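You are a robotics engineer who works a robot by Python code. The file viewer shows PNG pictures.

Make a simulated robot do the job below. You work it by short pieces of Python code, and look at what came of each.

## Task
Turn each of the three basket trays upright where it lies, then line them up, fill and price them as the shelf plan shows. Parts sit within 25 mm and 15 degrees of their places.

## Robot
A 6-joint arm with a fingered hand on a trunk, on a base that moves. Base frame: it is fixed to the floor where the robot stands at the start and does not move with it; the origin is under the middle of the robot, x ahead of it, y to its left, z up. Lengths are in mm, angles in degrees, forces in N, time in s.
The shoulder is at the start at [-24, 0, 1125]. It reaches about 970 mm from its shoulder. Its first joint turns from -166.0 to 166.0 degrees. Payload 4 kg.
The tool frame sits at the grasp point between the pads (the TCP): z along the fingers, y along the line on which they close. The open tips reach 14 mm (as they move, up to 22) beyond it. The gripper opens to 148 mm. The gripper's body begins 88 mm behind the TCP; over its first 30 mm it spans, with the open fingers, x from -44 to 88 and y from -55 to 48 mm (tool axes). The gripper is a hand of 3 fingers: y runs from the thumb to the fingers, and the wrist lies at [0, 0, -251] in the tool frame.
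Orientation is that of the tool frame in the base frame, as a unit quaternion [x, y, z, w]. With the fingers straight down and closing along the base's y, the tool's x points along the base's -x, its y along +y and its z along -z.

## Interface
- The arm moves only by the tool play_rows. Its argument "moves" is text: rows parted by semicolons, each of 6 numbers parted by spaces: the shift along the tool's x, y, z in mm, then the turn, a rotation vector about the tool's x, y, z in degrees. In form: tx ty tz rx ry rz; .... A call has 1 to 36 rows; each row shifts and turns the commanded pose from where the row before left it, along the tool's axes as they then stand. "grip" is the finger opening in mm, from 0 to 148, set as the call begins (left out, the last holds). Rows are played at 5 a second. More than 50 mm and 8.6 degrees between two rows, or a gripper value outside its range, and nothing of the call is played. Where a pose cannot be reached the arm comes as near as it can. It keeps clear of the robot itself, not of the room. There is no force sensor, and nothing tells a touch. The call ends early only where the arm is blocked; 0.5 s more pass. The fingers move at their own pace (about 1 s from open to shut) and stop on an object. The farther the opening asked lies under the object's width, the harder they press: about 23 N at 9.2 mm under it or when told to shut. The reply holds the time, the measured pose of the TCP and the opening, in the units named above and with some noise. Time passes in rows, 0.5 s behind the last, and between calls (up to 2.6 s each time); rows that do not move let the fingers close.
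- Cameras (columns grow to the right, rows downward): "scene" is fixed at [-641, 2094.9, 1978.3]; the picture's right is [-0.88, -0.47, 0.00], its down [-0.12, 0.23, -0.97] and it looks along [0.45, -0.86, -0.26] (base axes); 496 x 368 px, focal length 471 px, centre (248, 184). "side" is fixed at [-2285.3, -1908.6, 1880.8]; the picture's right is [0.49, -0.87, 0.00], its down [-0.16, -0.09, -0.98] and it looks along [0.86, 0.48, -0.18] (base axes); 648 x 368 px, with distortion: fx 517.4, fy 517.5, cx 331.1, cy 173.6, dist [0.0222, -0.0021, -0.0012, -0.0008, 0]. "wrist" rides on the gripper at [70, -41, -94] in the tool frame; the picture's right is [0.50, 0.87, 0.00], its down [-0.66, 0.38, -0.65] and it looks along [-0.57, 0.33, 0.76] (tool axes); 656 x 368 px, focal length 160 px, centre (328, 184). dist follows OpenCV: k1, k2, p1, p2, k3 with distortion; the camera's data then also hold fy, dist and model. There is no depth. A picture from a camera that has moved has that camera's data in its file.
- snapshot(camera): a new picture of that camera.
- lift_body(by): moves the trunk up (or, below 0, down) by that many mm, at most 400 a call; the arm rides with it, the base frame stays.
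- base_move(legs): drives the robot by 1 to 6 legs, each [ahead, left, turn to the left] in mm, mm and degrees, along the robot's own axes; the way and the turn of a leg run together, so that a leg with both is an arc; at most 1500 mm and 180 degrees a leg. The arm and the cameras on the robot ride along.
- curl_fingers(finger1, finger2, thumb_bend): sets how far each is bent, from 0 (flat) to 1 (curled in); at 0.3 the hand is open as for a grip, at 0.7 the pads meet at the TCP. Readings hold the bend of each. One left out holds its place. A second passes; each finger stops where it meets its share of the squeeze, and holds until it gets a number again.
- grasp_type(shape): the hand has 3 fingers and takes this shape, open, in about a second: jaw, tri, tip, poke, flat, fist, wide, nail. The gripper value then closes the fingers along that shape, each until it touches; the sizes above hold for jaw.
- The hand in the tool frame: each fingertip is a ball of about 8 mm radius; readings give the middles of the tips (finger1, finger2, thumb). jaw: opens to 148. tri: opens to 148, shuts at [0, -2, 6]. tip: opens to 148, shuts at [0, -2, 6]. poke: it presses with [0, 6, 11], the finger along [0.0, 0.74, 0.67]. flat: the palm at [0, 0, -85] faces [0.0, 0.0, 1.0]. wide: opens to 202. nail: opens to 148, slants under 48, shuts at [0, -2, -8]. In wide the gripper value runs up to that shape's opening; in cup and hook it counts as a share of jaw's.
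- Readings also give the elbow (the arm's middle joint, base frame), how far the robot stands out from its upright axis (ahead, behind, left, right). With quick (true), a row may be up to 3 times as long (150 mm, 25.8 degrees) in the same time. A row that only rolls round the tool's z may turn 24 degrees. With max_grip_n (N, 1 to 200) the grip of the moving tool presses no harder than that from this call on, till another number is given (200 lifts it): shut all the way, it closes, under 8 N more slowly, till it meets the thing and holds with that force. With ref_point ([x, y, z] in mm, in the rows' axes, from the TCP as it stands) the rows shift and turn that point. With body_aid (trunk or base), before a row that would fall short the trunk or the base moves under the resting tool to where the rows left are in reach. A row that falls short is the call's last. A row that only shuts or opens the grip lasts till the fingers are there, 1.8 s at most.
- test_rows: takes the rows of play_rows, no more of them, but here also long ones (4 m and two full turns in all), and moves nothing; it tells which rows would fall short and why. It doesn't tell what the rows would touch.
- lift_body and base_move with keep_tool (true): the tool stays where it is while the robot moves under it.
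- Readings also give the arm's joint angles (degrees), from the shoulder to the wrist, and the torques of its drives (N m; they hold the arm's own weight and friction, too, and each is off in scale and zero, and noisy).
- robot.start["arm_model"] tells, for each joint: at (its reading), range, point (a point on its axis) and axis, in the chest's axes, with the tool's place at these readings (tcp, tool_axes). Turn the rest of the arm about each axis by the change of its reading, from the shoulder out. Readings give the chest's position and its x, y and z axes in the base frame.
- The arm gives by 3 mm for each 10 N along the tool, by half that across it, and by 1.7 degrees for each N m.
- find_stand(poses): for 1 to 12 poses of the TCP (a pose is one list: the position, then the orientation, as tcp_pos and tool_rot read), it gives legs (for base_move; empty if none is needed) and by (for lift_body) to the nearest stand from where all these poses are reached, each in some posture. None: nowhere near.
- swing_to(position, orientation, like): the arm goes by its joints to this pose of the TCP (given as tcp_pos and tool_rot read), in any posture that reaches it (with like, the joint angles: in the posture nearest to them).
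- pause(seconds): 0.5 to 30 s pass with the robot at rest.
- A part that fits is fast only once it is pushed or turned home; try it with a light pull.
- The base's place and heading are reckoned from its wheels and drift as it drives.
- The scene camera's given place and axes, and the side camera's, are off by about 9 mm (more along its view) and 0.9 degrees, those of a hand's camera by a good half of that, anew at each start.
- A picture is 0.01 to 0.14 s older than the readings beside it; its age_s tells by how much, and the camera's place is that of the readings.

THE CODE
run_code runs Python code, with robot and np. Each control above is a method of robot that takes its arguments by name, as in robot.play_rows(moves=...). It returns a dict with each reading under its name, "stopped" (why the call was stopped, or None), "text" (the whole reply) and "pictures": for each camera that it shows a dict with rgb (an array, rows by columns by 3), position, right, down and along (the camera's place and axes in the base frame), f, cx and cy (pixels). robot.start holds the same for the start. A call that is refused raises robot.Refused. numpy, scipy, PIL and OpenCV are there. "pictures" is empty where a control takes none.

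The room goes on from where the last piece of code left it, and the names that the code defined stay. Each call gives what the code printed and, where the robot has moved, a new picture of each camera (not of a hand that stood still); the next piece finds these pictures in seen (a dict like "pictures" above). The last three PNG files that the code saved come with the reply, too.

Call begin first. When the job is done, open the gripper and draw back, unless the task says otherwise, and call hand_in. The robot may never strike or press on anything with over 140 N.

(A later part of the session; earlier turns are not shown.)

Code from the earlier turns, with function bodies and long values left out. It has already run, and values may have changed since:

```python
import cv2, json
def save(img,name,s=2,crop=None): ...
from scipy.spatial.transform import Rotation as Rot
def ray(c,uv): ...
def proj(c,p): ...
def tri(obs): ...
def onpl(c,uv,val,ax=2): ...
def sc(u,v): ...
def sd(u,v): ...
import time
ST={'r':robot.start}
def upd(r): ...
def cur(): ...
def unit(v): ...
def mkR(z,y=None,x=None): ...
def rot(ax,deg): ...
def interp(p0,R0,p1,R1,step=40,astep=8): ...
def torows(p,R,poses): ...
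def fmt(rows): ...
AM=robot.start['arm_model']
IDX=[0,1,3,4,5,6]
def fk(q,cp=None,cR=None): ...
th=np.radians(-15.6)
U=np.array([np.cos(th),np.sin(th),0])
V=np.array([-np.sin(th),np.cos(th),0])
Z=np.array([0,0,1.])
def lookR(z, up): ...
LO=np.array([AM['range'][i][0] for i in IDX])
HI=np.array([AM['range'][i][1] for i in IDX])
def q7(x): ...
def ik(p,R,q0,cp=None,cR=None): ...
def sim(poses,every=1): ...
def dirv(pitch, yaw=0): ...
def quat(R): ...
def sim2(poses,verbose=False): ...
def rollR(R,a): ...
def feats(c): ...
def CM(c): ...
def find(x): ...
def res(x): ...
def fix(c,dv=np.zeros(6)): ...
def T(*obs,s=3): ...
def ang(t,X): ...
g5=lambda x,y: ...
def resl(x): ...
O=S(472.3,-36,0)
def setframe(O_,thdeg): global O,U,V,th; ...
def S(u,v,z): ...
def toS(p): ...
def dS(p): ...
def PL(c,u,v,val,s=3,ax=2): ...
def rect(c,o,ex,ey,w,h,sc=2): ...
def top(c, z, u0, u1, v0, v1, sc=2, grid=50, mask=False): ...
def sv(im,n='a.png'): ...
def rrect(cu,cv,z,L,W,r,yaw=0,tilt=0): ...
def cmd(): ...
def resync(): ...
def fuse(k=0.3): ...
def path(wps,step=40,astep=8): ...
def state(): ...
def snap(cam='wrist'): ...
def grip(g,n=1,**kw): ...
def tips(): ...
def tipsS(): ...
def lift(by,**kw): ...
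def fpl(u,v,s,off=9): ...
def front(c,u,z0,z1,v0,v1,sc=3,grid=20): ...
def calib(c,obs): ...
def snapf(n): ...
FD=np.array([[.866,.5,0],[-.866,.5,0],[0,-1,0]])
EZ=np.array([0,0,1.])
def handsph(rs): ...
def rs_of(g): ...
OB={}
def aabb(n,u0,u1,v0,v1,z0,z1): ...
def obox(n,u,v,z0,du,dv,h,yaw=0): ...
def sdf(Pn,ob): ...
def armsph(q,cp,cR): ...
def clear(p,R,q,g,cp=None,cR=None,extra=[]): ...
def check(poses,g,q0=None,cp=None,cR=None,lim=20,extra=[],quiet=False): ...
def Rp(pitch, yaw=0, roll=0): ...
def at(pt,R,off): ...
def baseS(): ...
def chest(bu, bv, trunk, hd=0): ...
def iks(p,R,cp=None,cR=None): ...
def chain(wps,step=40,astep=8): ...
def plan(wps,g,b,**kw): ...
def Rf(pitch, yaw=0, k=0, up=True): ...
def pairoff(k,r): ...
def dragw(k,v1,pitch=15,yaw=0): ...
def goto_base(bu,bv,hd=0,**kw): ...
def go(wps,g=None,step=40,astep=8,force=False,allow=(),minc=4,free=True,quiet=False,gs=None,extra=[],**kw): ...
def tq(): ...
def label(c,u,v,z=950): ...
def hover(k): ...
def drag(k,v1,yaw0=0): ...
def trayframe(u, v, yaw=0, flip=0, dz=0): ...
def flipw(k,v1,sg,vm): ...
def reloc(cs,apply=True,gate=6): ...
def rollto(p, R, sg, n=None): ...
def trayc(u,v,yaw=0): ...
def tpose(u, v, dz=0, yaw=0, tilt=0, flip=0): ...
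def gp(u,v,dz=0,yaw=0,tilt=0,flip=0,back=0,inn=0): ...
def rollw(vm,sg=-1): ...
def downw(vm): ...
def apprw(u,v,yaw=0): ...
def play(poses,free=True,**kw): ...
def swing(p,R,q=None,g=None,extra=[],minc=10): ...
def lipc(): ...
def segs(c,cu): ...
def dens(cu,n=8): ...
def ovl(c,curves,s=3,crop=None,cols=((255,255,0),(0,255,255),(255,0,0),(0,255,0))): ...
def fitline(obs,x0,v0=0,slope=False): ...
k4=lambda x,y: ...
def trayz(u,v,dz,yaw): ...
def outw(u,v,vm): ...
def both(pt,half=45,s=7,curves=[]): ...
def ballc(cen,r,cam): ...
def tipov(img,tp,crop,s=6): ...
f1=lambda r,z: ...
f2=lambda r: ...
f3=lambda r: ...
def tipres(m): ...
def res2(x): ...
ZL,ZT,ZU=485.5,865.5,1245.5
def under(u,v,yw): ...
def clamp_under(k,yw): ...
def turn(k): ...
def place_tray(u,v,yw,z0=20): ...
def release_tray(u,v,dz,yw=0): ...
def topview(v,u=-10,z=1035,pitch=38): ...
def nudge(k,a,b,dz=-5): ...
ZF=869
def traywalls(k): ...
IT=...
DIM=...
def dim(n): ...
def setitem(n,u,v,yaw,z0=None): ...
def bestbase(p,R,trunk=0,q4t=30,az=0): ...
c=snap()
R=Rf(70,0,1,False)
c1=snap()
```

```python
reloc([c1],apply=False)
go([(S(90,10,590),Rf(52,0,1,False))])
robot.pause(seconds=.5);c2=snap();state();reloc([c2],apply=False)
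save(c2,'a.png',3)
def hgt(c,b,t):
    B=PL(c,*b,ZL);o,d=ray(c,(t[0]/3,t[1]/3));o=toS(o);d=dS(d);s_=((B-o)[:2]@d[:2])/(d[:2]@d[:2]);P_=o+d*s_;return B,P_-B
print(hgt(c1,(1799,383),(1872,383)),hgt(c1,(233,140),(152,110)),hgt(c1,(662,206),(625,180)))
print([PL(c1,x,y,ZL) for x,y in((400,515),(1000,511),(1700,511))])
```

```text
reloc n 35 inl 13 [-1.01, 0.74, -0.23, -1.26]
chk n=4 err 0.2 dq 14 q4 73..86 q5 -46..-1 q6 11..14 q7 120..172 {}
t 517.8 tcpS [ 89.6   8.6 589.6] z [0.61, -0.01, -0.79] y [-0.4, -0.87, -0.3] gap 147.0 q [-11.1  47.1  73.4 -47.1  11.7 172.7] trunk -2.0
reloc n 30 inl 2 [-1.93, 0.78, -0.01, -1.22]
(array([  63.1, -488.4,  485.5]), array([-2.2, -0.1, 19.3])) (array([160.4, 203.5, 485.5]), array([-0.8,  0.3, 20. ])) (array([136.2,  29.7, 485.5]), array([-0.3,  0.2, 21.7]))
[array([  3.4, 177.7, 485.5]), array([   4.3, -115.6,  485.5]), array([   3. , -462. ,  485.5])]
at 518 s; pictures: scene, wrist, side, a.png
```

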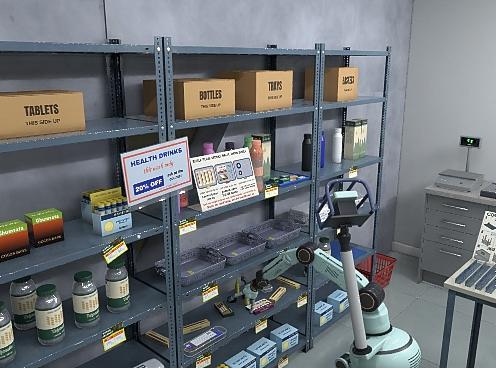

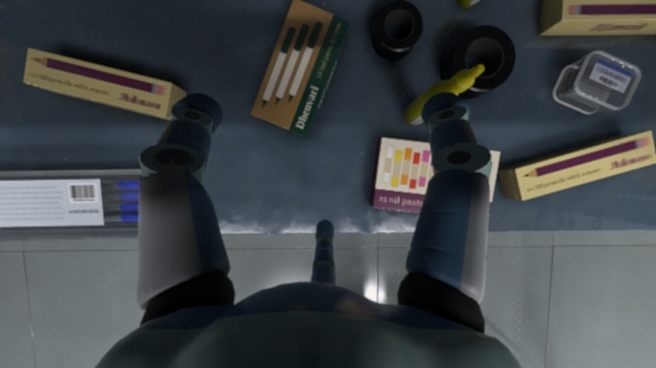

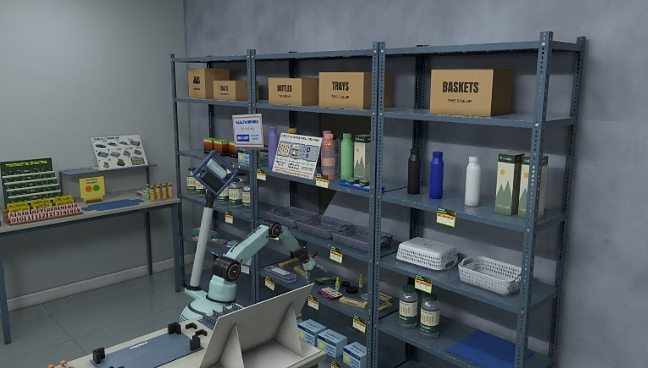

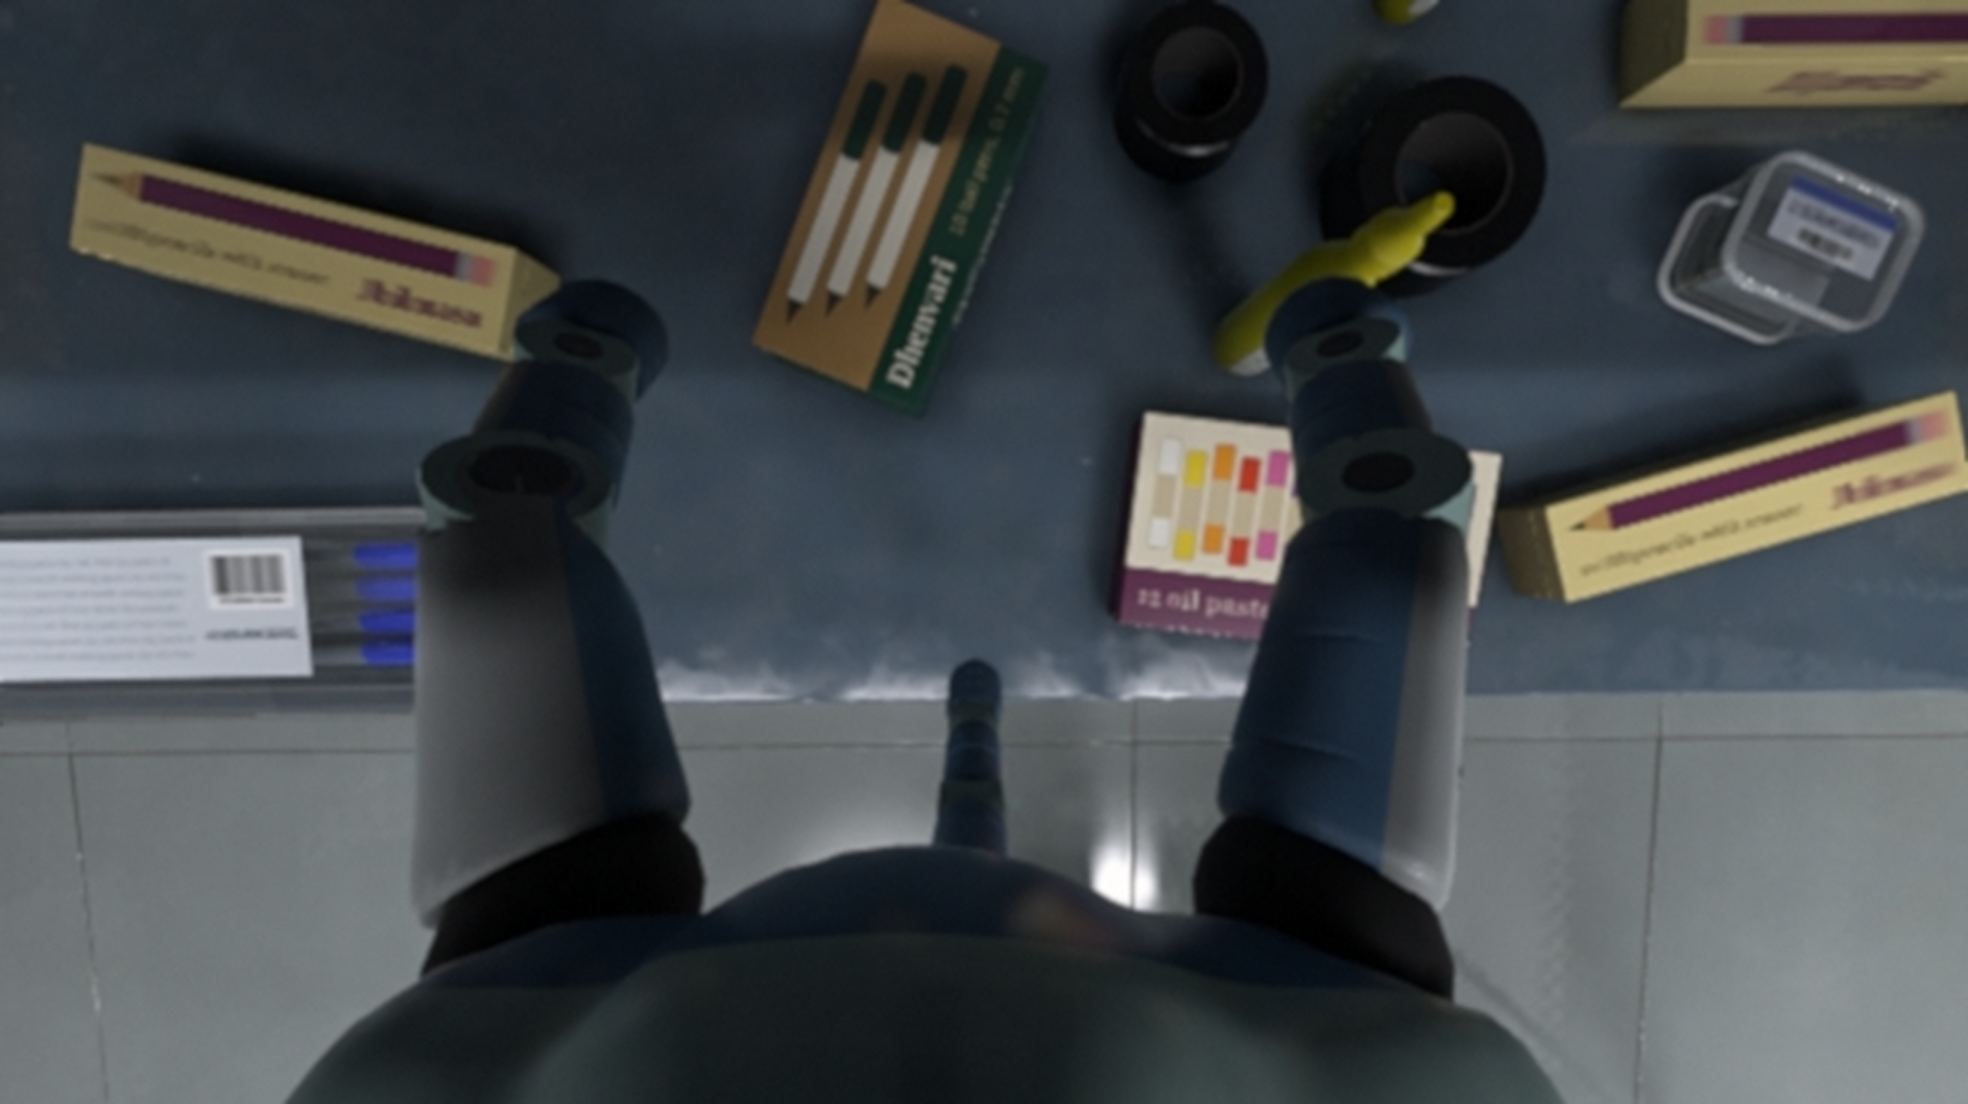

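```python
print('pastel TL',T((c1,880,187),(c2,1146,411)),'TR',T((c1,1264,241),(c2,1502,455)),'BL',T((c1,868,425),(c2,1121,621)))
print('pens',T((c1,429,94),(c2,752,341)),T((c1,625,180),(c2,922,414)))
print('pA',T((c1,1767,164),(c2,1953,392)))
print('pD',T((c1,152,110),(c2,498,360)))
print(hgt(c2,(1519,594),(1568,603)),hgt(c2,(1500,511),(1541,502)),hgt(c2,(1620,105),(1686,62)),hgt(c2,(560,278),(517,247)))
print([PL(c2,x,y,ZL) for x,y in((700,701),(1100,699),(1900,690))])
for z in (19,20,21):
    Pp=np.array([PL(c1,x,y,ZL+z) for x,y in((880,187),(1264,241),(1214,465),(868,425))]);print(Pp.mean(0),np.linalg.norm(Pp-np.roll(Pp,1,0),axis=1))
    Pp=np.array([PL(c2,x,y,ZL+z) for x,y in((86,143),(517,247),(498,360),(69,246))]);print(Pp.mean(0),np.linalg.norm(Pp-np.roll(Pp,1,0),axis=1))
im=cv2.resize(c2['rgb'][0:130,350:540],None,fx=8,fy=8,interpolation=cv2.INTER_CUBIC);sv((255*(im/255.)**0.45).astype(np.uint8),'a.png')
```

```text
pastel TL (array([136.2, -66.7, 500.8]), array([0.1, 0.1])) TR (array([ 116.3, -221.4,  502.2]), array([0.2, 0.2])) BL (array([ 44.6, -56.6, 500.7]), array([0.2, 0.2]))
pens (array([166. , 101.8, 502.8]), array([0.2, 0.2])) (array([134.3,  29.2, 508.7]), array([0.9, 0.9]))
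pA (array([ 142.1, -413.9,  504.2]), array([0.4, 0.4]))
pD (array([159.8, 208.6, 502.8]), array([1.6, 1.6]))
(array([  53. , -250.6,  485.5]), array([-1.3,  0.2, 19.3])) (array([  92.4, -239.7,  485.5]), array([ 3.3,  0.1, 16.6])) (array([ 275.8, -285.9,  485.5]), array([-0.2, -0.1, 20.3])) (array([201. , 196.3, 485.5]), array([ 1.6, -1. , 21.3]))
[array([  4.6, 139.6, 485.5]), array([  3.9, -51.2, 485.5]), array([   5. , -438.2,  485.5])]
[  80.5 -138.7  504.5] [ 90.5 154.2  89.2 153. ]
[203.1 289.3 504.5] [ 42.3 178.2  47.2 180. ]
[  80.3 -138.5  505.5] [ 90.1 153.4  88.8 152.3]
[202.5 287.9 505.5] [ 42.1 177.3  47.  179.1]
[  80.1 -138.4  506.5] [ 89.7 152.7  88.4 151.6]
[201.9 286.6 506.5] [ 41.9 176.5  46.8 178.2]
at 518 s; pictures: a.png
```

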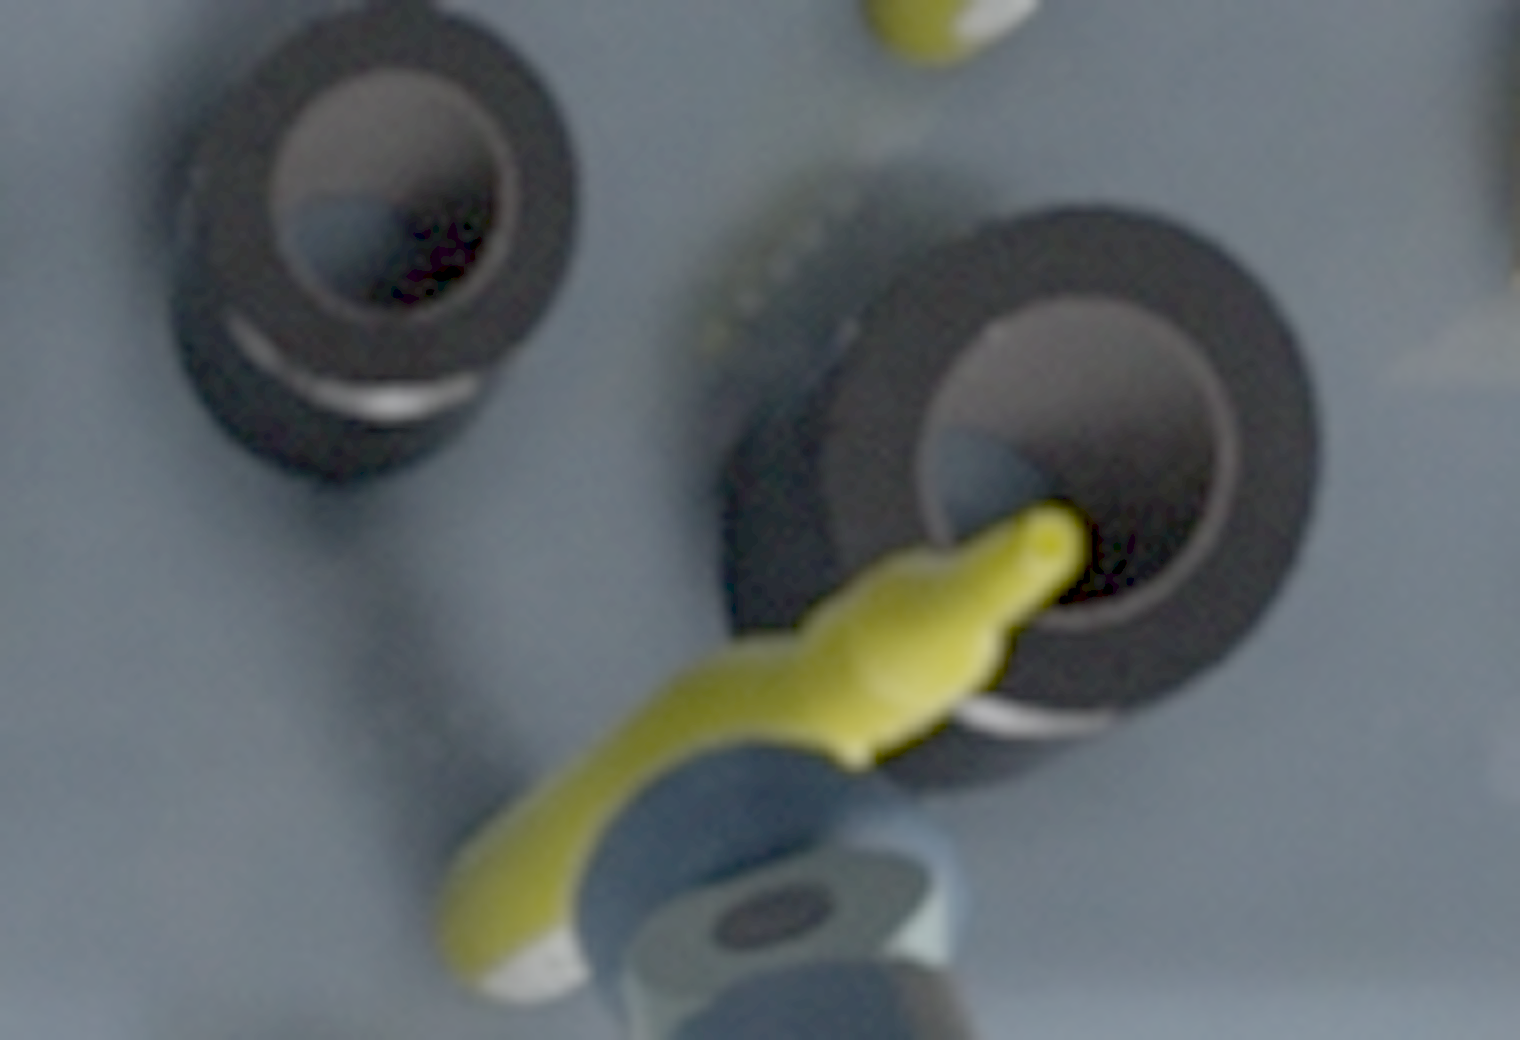

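```python
setframe(O+2*U*0+(-1)*U*0,np.degrees(th))
DIM['p']=(180,45,20);DIM['pastel']=(92,156,16);DIM['pens']=(75,150,19)
for n in ('pA','pB','pC','pD','pE','pastel','pens'): setitem(n,*IT[n])
def jac(q):
    p,R,_=fk(q);J=[]
    for i in IDX:
        qq=np.array(q,float);qq[i]+=0.1;J.append((fk(qq)[0]-p)/np.radians(0.1)/1000)
    return np.array(J)
def dF(t0):
    # rough outer force on the tool (rack axes) from torque change
    J=jac(ST['r']['joint angles']);W=np.array([1,1,1,6,6,6.])
    return dS(np.linalg.lstsq(J*W[:,None],-(tq()-t0)*W,rcond=None)[0])
def pp(u,v,z,pitch,yaw,r,k=0):
    R=Rf(pitch,yaw,k,True);return at(S(u,v,z),R,pairoff(k,r)),R
go([(S(20,-100,600),Rf(66,0,1,False))],quiet=True)
go([pp(10,-139,570,68,-7,30)],g=44)
go([pp(74,-139,501+8+25,68,-7,30),pp(74,-139,501+8+5,68,-7,30)],g=44,step=20,allow=('pastel',));state();print(tipsS())
robot.pause(seconds=.5);c=snap();t0=tq()
for dz in (2,0,-2,-3.5):
    go([pp(74,-139,501+8+dz,68,-7,30)],allow=('pastel',),free=False,quiet=True);print(dz,tipsS()[:,2],tq()-t0,dF(t0))
save(snap(),'a.png',3)
```

```text
chk n=7 err 0.0 dq 8 q4 79..83 q5 -3..-0 q6 20..23 q7 67..120 {}
chk n=5 err 0.0 dq 7 q4 55..79 q5 -3..-2 q6 23..32 q7 66..67 {'bT': '9 fore@3', 'pastel': '4 tip3@4'}
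t 523.0 tcpS [  86.6 -138.2  526.3] z [0.37, -0.05, -0.93] y [0.35, -0.92, 0.19] gap 42.8 q [ 1.7 57.6 54.9 -2.5 31.6 66.6] trunk -2.0
[[ 115.9 -141.9  531.5]
 [  71.6 -162.4  515.3]
 [  78.8 -110.6  515. ]]
2 [530.8 514.5 514.2] [ 1.   3.6  1.2 -0.2  0.3 -0.1] [-0.4  1.6  4.6]
0 [530.4 513.9 513.9] [ 0.5  6.5  1.7 -0.1  0.2 -0.1] [-2.9  1.   9.3]
-2 [529.7 513.9 514.4] [ 0.9  9.2  3.1 -0.5  0.9 -0.1] [-1.2  2.5 12. ]
-3.5 [529.5 513.7 514.3] [ 1.1 10.2  4.2 -0.3  1.  -0.2] [-1.3  2.3 13.7]
at 526 s; pictures: scene, wrist, side, a.png
```

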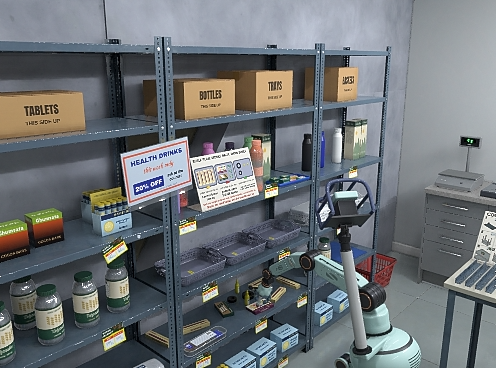

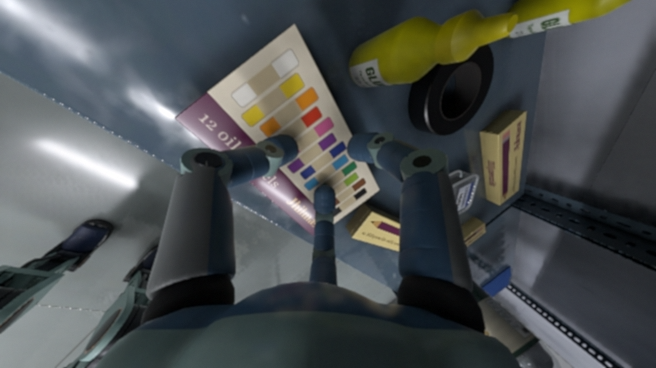

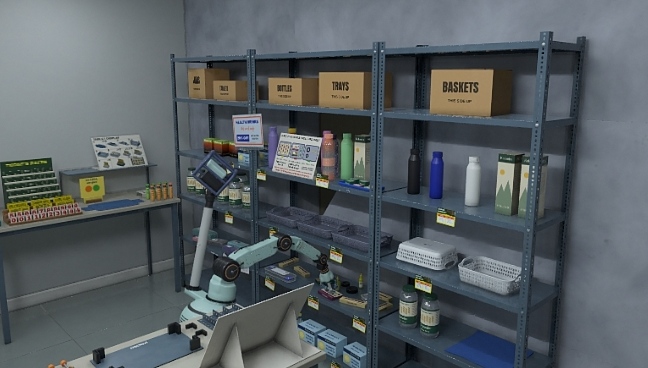

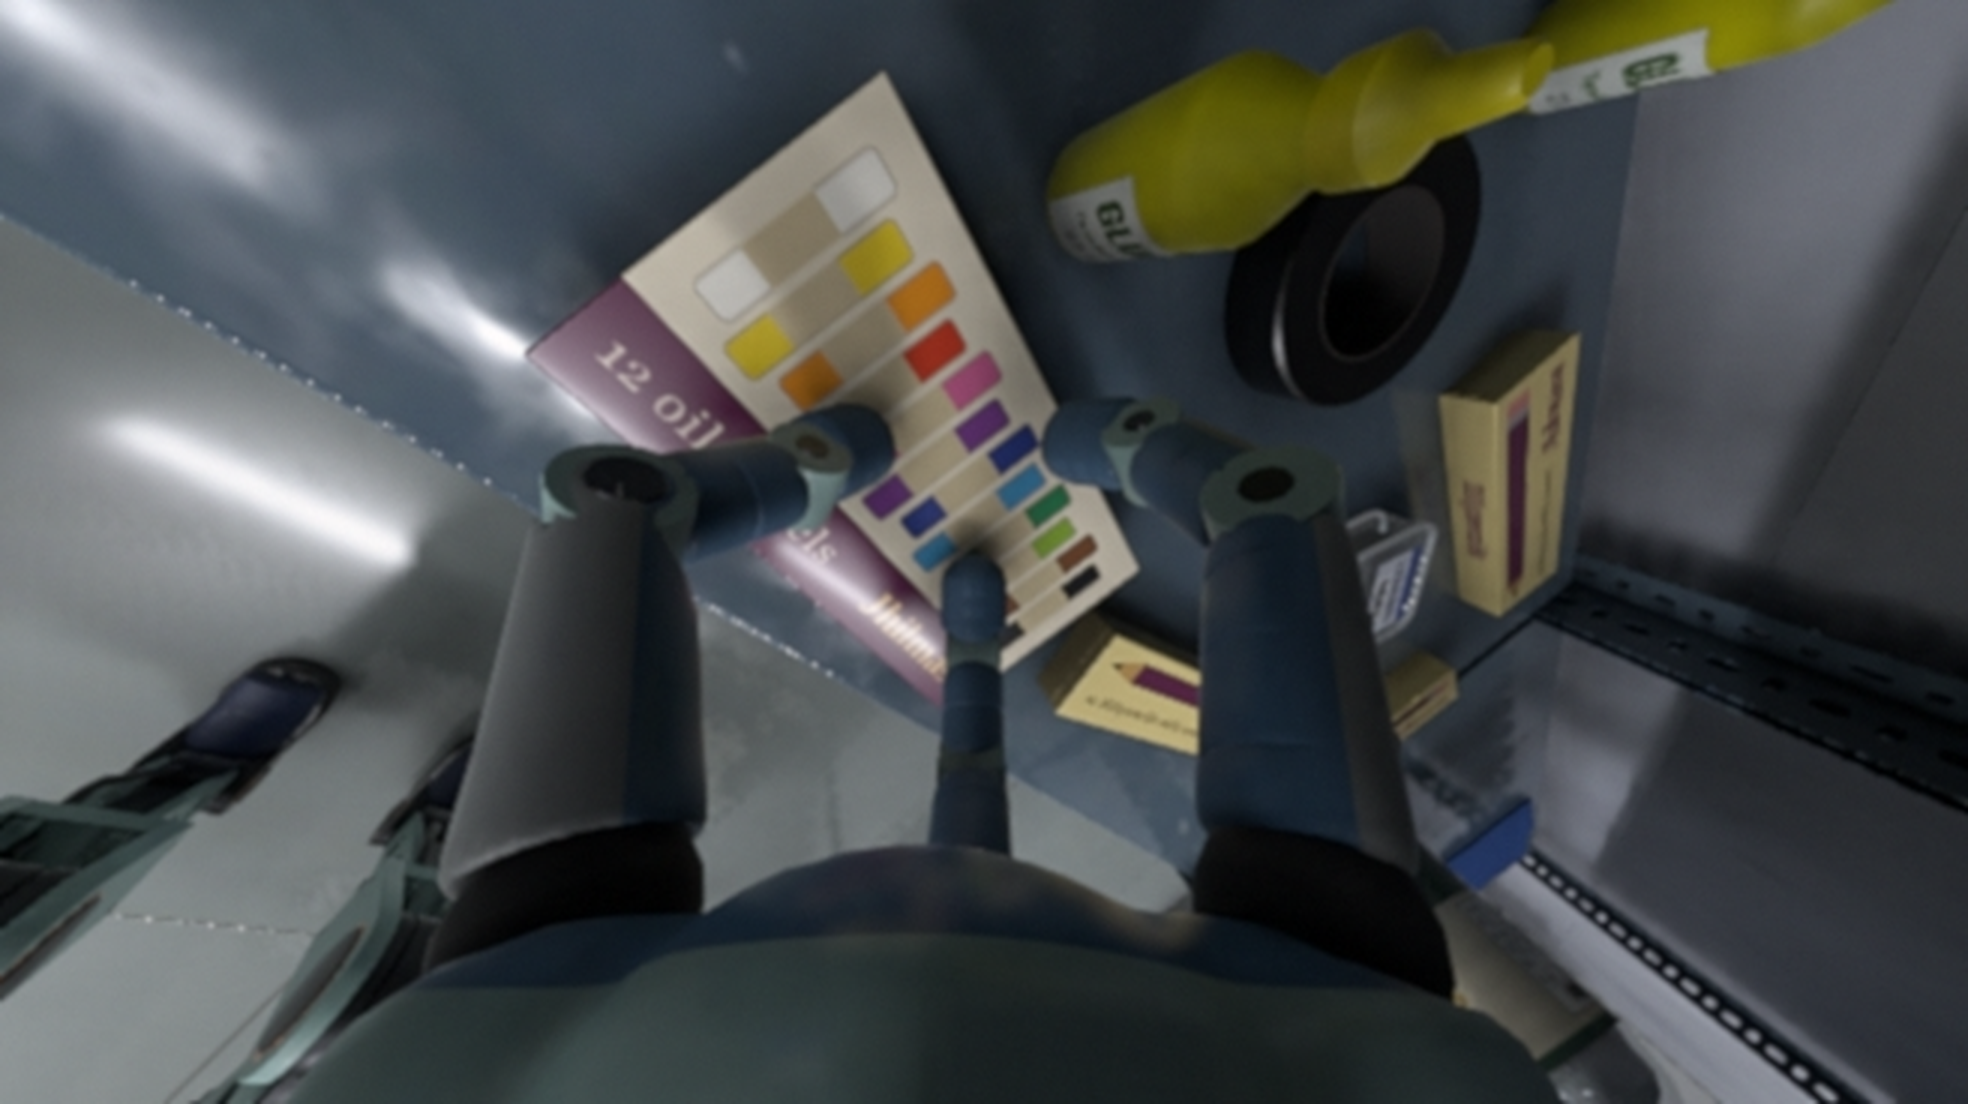

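```python
DIM['pastel']=(90,154,20);OB.pop('pastel')
go([pp(74,-139,511,68,-7,30)],free=False,quiet=True);print(dF(t0))
go([pp(36,-115,511,68,0,30)],step=8,free=False);print(dF(t0),tipsS())
go([pp(36,-115,545,68,0,30)],step=15,quiet=True)
go([(S(25,-100,590),Rf(66,0,1,False))],g=148,quiet=True)
robot.pause(seconds=.5);c=snap();sv(top(c,ZL+20,-40,200,-260,40,4,20),'a.png')
```

```text
[-0.3  1.5  6.7]
chk n=6 err 0.0 dq 3 q4 54..70 q5 -2..2 q6 23..32 q7 57..66 {'bL': '18 tip3@0'}
[-0.  -1.1  6.1] [[  78.9 -115.7  530.2]
 [  37.5 -141.5  514.2]
 [  36.1  -86.9  511. ]]
at 531 s; pictures: scene, wrist, side, a.png
```

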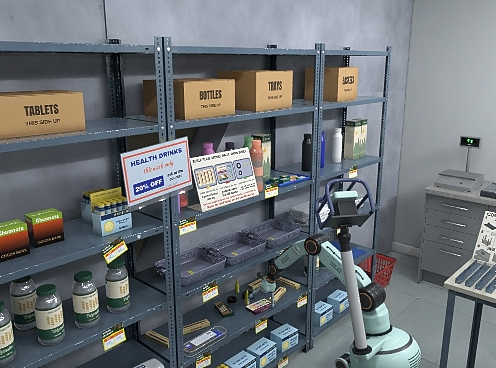

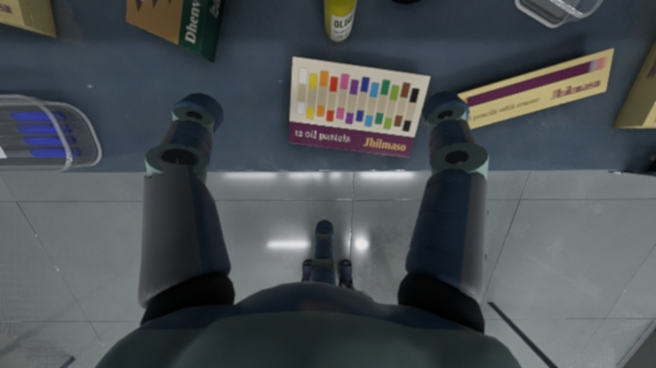

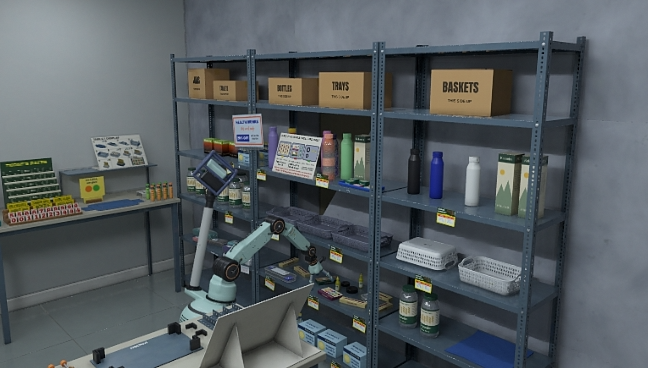

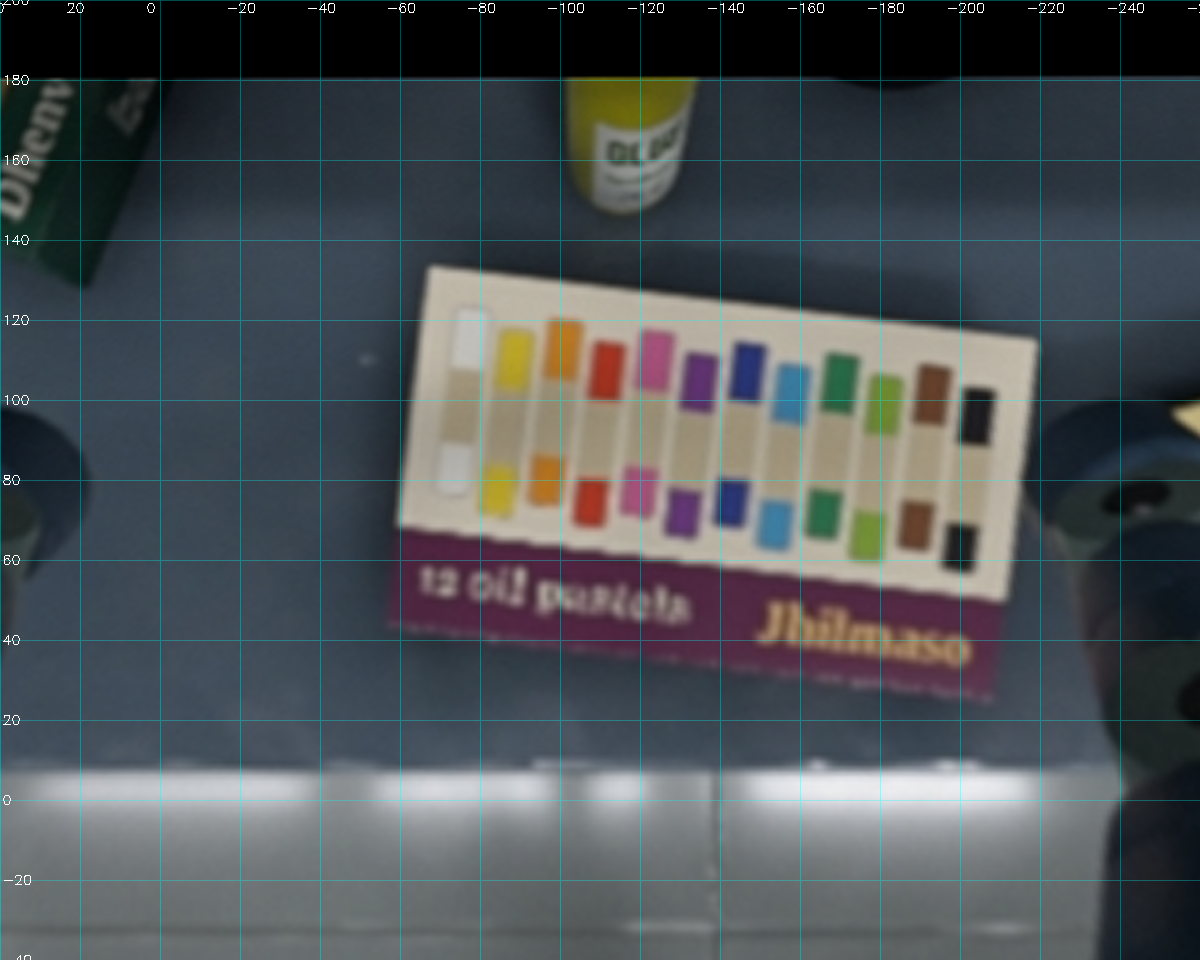

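```python
setitem('pastel',79,-138,-7)
def rotN(ax,a):
    K=np.array([[0,-ax[2],ax[1]],[ax[2],0,-ax[0]],[-ax[1],ax[0],0]]);return np.eye(3)+np.sin(a)[:,None,None]*K+(1-np.cos(a))[:,None,None]*(K@K)
def chestnow(): r=ST['r'];return np.array(r['chest position']),np.array(r['chest axes']).T
def fkN(Q,cp,cR):
    N=len(Q);R=np.tile(np.eye(3),(N,1,1));t=np.zeros((N,3));pts=[]
    for j,i in enumerate(IDX):
        pt=np.array(AM['point'][i],float);ax=unit(AM['axis'][i]);pts.append(R@pt+t)
        Ri=rotN(ax,np.radians(Q[:,j]-AM['at'][i]));t=np.einsum('nij,nj->ni',R,pt-Ri@pt)+t;R=R@Ri
    return cp+(R@np.array(AM['tcp'],float)+t)@cR.T,cR@R@np.array(AM['tool_axes']).T,cp+np.stack(pts,1)@cR.T
def un(a): return a/(np.linalg.norm(a,axis=-1,keepdims=True)+1e-9)
def sphN(Q,hp,cp,cR):
    p,R,J=fkN(Q,cp,cR);H=p[:,None]+np.einsum('nij,mj->nmi',R,hp)
    sh,el,f5,wr=J[:,1],J[:,2],J[:,3],J[:,4];fa=un(wr-f5);ax4=un(np.cross(el-sh,wr-el));ax6=un(np.cross(fa,R[:,:,2])+1e-6)
    A=[sh+(el-sh)*t for t in np.linspace(0,1,6)]+[el+ax4*t for t in(-25,25)]+[f5+fa*t for t in np.linspace(-70,195,19)]+[wr+ax6*t for t in(-22,0,22)]
    X=np.concatenate([H,np.stack(A,1)],1);return (X-O)@np.stack([U,V,Z],1)
AR=[58]*6+[54]*2+[43]*19+[39]*3;AN=['upper']*6+['elbow']*2+['fore']*19+['j6']*3
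def sdfN(X,names):
    C=np.array([OB[n][0] for n in names]);Hh=np.array([OB[n][1] for n in names]);a=np.radians([OB[n][2] for n in names])
    d=X[...,None,:]-C;q=np.abs(np.stack([d[...,0]*np.cos(a)+d[...,1]*np.sin(a),-d[...,0]*np.sin(a)+d[...,1]*np.cos(a),d[...,2]],-1))-Hh
    return np.linalg.norm(np.maximum(q,0),axis=-1)+np.minimum(q.max(-1),0)
def opt(wps,g,extra=[],ch=None,q0=None,N=18,m=22,skip=(),q6s=1,it=25,show=True):
    # wps: poses incl. start; returns smooth poses (without start) that keep clear
    cp,cR=ch or chestnow();sp=handsph(rs_of(g))+extra;hp=np.array([s_[0] for s_ in sp]);rr=np.r_[[s_[1] for s_ in sp],AR];nm=[s_[2] for s_ in sp]+AN
    q=np.array(q0 if q0 is not None else (ST['r']['joint angles'] if ch is None else iks(*wps[0],cp,cR)[0]),float);Q=[]
    for p,R in chain(wps,60,15):
        q,e=ik(p,R,q,cp,cR);Q.append(q[IDX])
    if e>1.5: print('end not reached',e,q[IDX])
    Q=np.array(Q);W=np.array([11,11,8,4,4.5,1.5]);s_=np.r_[0,np.cumsum(np.linalg.norm(np.diff(Q,axis=0)*W,axis=1)+1e-6)]
    Q=np.stack([np.interp(np.linspace(0,s_[-1],N),s_,Q[:,j]) for j in range(6)],1)
    names=[n for n in OB if n not in skip];d=(sdfN(sphN(Q,hp,cp,cR),names)-rr[:,None]).min((0,1));names=[n for n,x in zip(names,d) if x<110] or ['bT']
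    lo=np.array([-160,-80,20,-160,10 if q6s>0 else -112,-166.]);hi=np.array([160,114,136,160,112 if q6s>0 else -10,166.])
    M2=np.zeros((2*N-1,N))
    for i in range(2*N-1): M2[i,i//2]+=.5;M2[i,(i+1)//2]+=.5
    def cost(QQ):
        d=(sdfN(sphN(QQ,hp,cp,cR),names)-rr[:,None]).min(2);h=np.maximum(0,m-d);return np.c_[h+h*h/m,4*np.maximum(0,lo-QQ),4*np.maximum(0,QQ-hi)]
    D1=np.diff(np.eye(N),axis=0);D2=np.diff(np.eye(N),2,axis=0);Ls=np.kron(0.15*D1.T@D1+0.5*D2.T@D2,np.diag(W**2));fr=np.arange(6,6*N-6)
    def tot(Q): return (cost(M2@Q)**2).sum()+Q.ravel()@Ls@Q.ravel()
    lam=1.;c0=tot(Q)
    for _ in range(it):
        QQ=M2@Q;r0=cost(QQ);Jr=np.stack([(cost(QQ+np.eye(6)[j]*.02)-r0)/.02 for j in range(6)],2)
        Hs=np.einsum('nmi,nmj->nij',Jr,Jr);gs=np.einsum('nmi,nm->ni',Jr,r0)
        Hh=np.einsum('na,nb,nij->aibj',M2,M2,Hs).reshape(6*N,6*N)+Ls;gg=(M2.T@gs).ravel()+Ls@Q.ravel()
        for _ in range(6):
            dq=np.zeros(6*N);dq[fr]=-np.linalg.solve(Hh[np.ix_(fr,fr)]+lam*np.diag(np.tile(W**2,N-2))*.05,gg[fr]);c1_=tot(Q+dq.reshape(N,6))
            if c1_<c0: break
            lam*=5
        if c1_>=c0: break
        Q=Q+dq.reshape(N,6);lam/=3;dn=c0-c1_<1e-3*c0;c0=c1_
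        if dn: break
    d=sdfN(sphN(M2@Q,hp,cp,cR),names)-rr[:,None]
    if show: print('opt',{n:'%.0f %s@%.1f'%(d[...,k].min(),nm[d[...,k].min(0).argmin()],d[...,k].min(1).argmin()/2) for k,n in enumerate(names) if d[...,k].min()<16},'q',Q.min(0).round(),Q.max(0).round())
    p,R,_=fkN(Q,cp,cR);opt.Q=Q;opt.min=d.min()
    return [(p[i],R[i]) for i in range(1,N-1)]+[wps[-1]]
def Rv(yaw,k,tilt=0,taz=0):
    # hand straight down with finger k toward yaw; then leaned so the fingers point 'tilt' toward azimuth taz
    return Rot.from_rotvec(np.radians(-tilt)*dirv(0,taz+90)).as_matrix()@Rf(90,yaw,k,True)
def gpose(u,v,z,yaw,w,k,tilt=0,taz=0):
    R=Rv(yaw,k,tilt,taz);r=(w+17)/1.5;return at(S(u,v,z),R,unit(FD[k])*r/4+6*EZ),R
def heldbox(pose,u,v,z0,yaw,d,rad=3):
    p,R=pose;out=[];a=dirv(0,yaw);b=dirv(0,yaw+90)
    xs=np.linspace(-d[0]/2+rad,d[0]/2-rad,int(d[0]/14)+2);ys=np.linspace(-d[1]/2+rad,d[1]/2-rad,int(d[1]/14)+2)
    for i,x in enumerate(xs):
        for j,y in enumerate(ys):
            if i in(0,len(xs)-1) or j in(0,len(ys)-1) or (i%2==0 and j%2==0): out.append((R.T@(S(u,v,z0+rad)+a*x+b*y-p),rad,'held'))
    for x in xs[[0,-1]]:
        for y in ys[[0,-1]]: out.append((R.T@(S(u,v,z0+d[2]-rad)+a*x+b*y-p),rad,'held'))
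    return out
G=gpose(78.3,-144,ZL+12.5,-7,90,0,2,-7)
b,q=bestbase(*G,q4t=24);print(b,q)
b=(b[0],-130,0);ch=chest(*b);print({k:v for k,v in clear(*G,iks(*G,*ch)[0],148,*ch).items() if v[0]<25})
t_=time.time();w=opt([gpose(-60,-140,ZL+70,-7,90,0,25,-7),gpose(72,-144,ZL+32,-7,90,0,22,-7),G],148,ch=ch,m=12,N=12);print(time.time()-t_)
for p,R in w: print(toS(p),dS(R[:,2]).round(2))
# into the tray
ex=heldbox(G,79,-138,ZL,-7,dim('pastel'))
E=gpose(158+38,42,ZF+12.5+12,0.9,90,0,2)
for bu in (-560,-620,-680):
    ch2=chest(bu,42,0);t_=time.time()
    w=opt([gpose(-70,42,1010,0,90,0,45),gpose(150,42,985,0,90,0,45),E],124,extra=ex,ch=ch2,skip=('pastel',));print(time.time()-t_)
```

```text
(np.float64(-648.2919395762203), np.float64(-140.73492037557722), 0) [ 0.  71.3  0.  25.8 -0.3 66.9 67.1]
{'bL': (np.float64(2.446714796951312), 'tip3'), 'bT': (np.float64(13.249805857450589), 'fore'), 'g1': (np.float64(18.204454957024012), 'tip1'), 'pastel': (np.float64(5.038057824957583), 'f2.2')}
end not reached 64.0241009497157 [ -3.6  61.7  48.2 164.  -51.4 -99.9]
opt {'bL': '-16 tip3@11.0', 'g1': '-4 tip1@10.5', 'pastel': '-3 tip1@11.0'} q [ -11.   33.   48.   86.  -51. -100.] [ -1.  62. 109. 164.  36.  26.]
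1.057755708694458
[-68.5 -62.1 560. ] [ 0.4  0.2 -0.9]
[-52.8  -4.9 578.8] [ 0.5  0.4 -0.8]
[-33.4  38.1 602.4] [ 0.5  0.5 -0.7]
[-11.5  69.7 626.9] [ 0.6  0.5 -0.6]
[ 12.2  91.1 649.3] [ 0.6  0.6 -0.5]
[ 37.6 102.4 666.3] [ 0.7  0.6 -0.5]
[ 65.1 102.6 673.1] [ 0.8  0.5 -0.4]
[ 94.2  88.8 662.7] [ 0.8  0.4 -0.4]
[119.5  53.6 626. ] [ 0.8  0.3 -0.6]
[118.  -18.  558.4] [ 0.6  0.1 -0.8]
[  60.4 -141.8  503.4] [ 0. -0. -1.]
end not reached 59.077667426554406 [ 0.  47.6 12.1  0.  97.2 59.1]
opt {'bT': '-5 held@17.0', 'bU': '13 j6@16.0', 't2F2': '16 tip3@5.5'} q [  0. -25.  12.  -0.  31.  58.] [  0.  48. 115.   1.  97.  60.]
1.0294933319091797
end not reached 102.06910974688145 [ 0.  48.9 12.1  0.  90.6 59.1]
opt {'bT': '-18 held@17.0', 'bU': '15 j6@16.0', 't2F0': '8 f2.1@17.0', 't2F1': '10 f2.1@17.0', 't2F2': '14 f2.0@17.0'} q [  0. -16.  12.  -0.  31.  59.] [  0.  49. 106.   0.  91.  62.]
1.0925195217132568
end not reached 145.21253719904576 [ 0.  50.3 12.1  0.  83.8 59.1]
opt {'bT': '-24 f3.2@17.0', 't2F0': '-1 f3.1@17.0', 't2F1': '-1 f3.0@17.0', 't2F2': '-8 f3.0@17.0'} q [ 0. -7. 12. -0. 32. 59.] [ 0. 50. 96.  0. 84. 60.]
1.1219749450683594
at 531 s; pictures: none, as the robot has not moved
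```

```python
def q_for(p,R,ch,q6=40):
    cp,cR=ch;w=cR.T@(p-R[:,2]*251-cp);q1=-np.degrees(np.arctan2(w[1],w[0]-30));best=None
    for q5 in (0,-60,60):
      for q7_ in (-110,0,110):
        q,e=ik(p,R,[q1,30,0,70,q5,q6,q7_],cp,cR);s_=e*100+abs(q[4])+(1000 if q[5]*q6<0 else 0)
        if best is None or s_<best[0]: best=(s_,q,e)
      if best[0]<100: break
    return best[1]
ch=chest(-648,-130,0);s0=gpose(-50,-140,ZL+70,-7,90,0,15,-7)
w=opt([s0,gpose(72,-144,ZL+32,-7,90,0,22,-7),G],148,ch=ch,q0=q_for(*s0,ch),m=12,N=12)
for p,R in w: print(toS(p),dS(R[:,2]).round(2))
for bu in (-440,-470,-490):
    ch2=chest(bu,42,0);s0=gpose(-70,42,1010,0,90,0,35)
    w=opt([s0,gpose(150,42,985,0,90,0,45),E],124,extra=ex,ch=ch2,q0=q_for(*s0,ch2),skip=('pastel',));print(opt.Q[-1])
for p,R in w: print(toS(p),dS(R[:,2]).round(2))
```

```text
opt {'bL': '2 tip3@11.0', 'bT': '5 fore@9.5', 'tagTR': '11 j6@8.0', 'pastel': '5 f2.2@11.0'} q [-0. 35. 26. -6. 18. 62.] [ 2. 71. 98. -0. 67. 72.]
[ -46.9 -140.   550.3] [ 0.2 -0.  -1. ]
[ -26.6 -142.   543.9] [ 0.2 -0.  -1. ]
[  -8.  -143.7  537.7] [ 0.2 -0.  -1. ]
[   9.  -145.3  531.7] [ 0.2 -0.  -1. ]
[  24.1 -146.9  525.9] [ 0.2 -0.  -1. ]
[  37.1 -148.6  520.7] [ 0.2 -0.  -1. ]
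[  47.6 -150.9  516.4] [ 0.2 -0.  -1. ]
[  54.2 -154.2  512.5] [ 0.1 -0.  -1. ]
[  56.  -157.5  509.7] [ 0.1 -0.  -1. ]
[  56.2 -155.3  509.2] [ 0.1 -0.  -1. ]
[  60.4 -141.8  503.4] [ 0. -0. -1.]
opt {'bT': '15 held@17.0', 'bU': '15 fore@16.0', 't2B0': '13 tip1@17.0', 't2B1': '14 f1.2@17.0'} q [  0. -40.  47.   0.  40.  33.] [ 26.  28. 121.  18.  89.  60.]
[ 0.  27.5 47.5  0.  89.  59.1]
opt {'bT': '15 held@17.0', 'bU': '16 fore@12.5', 't2B0': '13 tip1@17.0', 't2B1': '14 f1.2@17.0'} q [  0. -35.  28.   0.  41.  51.] [ 12.  38. 118.   7.  98.  60.]
[ 0.  37.9 28.1  0.  98.1 59.1]
end not reached 8.832933024844193 [  0.   46.1  12.1   0.  104.8  59.1]
opt {'bT': '12 held@17.0', 'bU': '15 j6@16.0'} q [  0. -32.  12.  -1.  42.  59.] [  1.  46. 115.   0. 105.  63.]
[  0.   46.1  12.1   0.  104.8  59.1]
[ -48.4   41.4 1008.7] [ 0.6 -0.  -0.8]
[  -9.2   40.8 1008.7] [ 0.6 -0.  -0.8]
[  28.5   40.  1003.6] [ 0.6 -0.  -0.8]
[ 62.9  39.2 992. ] [ 0.6 -0.  -0.8]
[ 91.5  38.3 971.2] [ 0.6 -0.  -0.8]
[114.7  37.2 947. ] [ 0.5 -0.  -0.8]
[136.   35.9 930.1] [ 0.5 -0.  -0.9]
[155.3  34.5 919.7] [ 0.5 -0.  -0.9]
[171.3  33.  915.3] [ 0.5 -0.  -0.9]
[181.   31.8 913.1] [ 0.4 -0.  -0.9]
[182.5  31.3 911.3] [ 0.3 -0.  -0.9]
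[179.6  32.2 909.7] [ 0.3 -0.  -1. ]
[175.8  34.1 908.3] [ 0.2 -0.  -1. ]
[173.6  36.3 907. ] [ 0.1 -0.  -1. ]
[172.7  38.4 906. ] [ 0.1  0.  -1. ]
[173.   40.2 909.4] [ 0.1  0.  -1. ]
[178.   41.7 898.9] [ 0. -0. -1.]
at 531 s; pictures: none, as the robot has not moved
```

```python
def piv(G,pt,tilt,taz=0,du=0,dz=0):
    # lean pose G further about a point (rack coords), then shift
    M=Rot.from_rotvec(np.radians(-tilt)*dirv(0,taz+90)).as_matrix();P_=S(*pt)
    return P_+M@(G[0]-P_)+du*dirv(0,taz)+dz*Z,M@G[1]
pv=(20,-136,ZL+12)
go([piv(G,pv,16,-7,-70,45)],g=148)
goto_base(-648,-130)
go([piv(G,pv,14,-7,-50,8),piv(G,pv,12,-7,0,3)],step=20)
robot.pause(seconds=.5);c=snap();t0=tq();print(tipsS())
sv(ovl(c,[rrect(79,-138,ZL+20,154,90,1,-7)],3),'a.png')
```

```text
chk n=7 err 0.0 dq 9 q4 81..84 q5 -3..1 q6 20..23 q7 67..120 {}
base [-651.3 -131.4   -0.9]
chk n=6 err 0.0 dq 7 q4 59..84 q5 -5..-3 q6 23..37 q7 67..72 {'bL': '6 tip2@5', 'bT': '17 fore@5', 'g1': '20 tip1@5', 'pastel': '5 tip2@5'}
[[ 139.7 -149.4  530. ]
 [  11.5 -205.3  499.7]
 [  28.7  -64.6  499.7]]
at 536 s; pictures: scene, wrist, side, a.png
```

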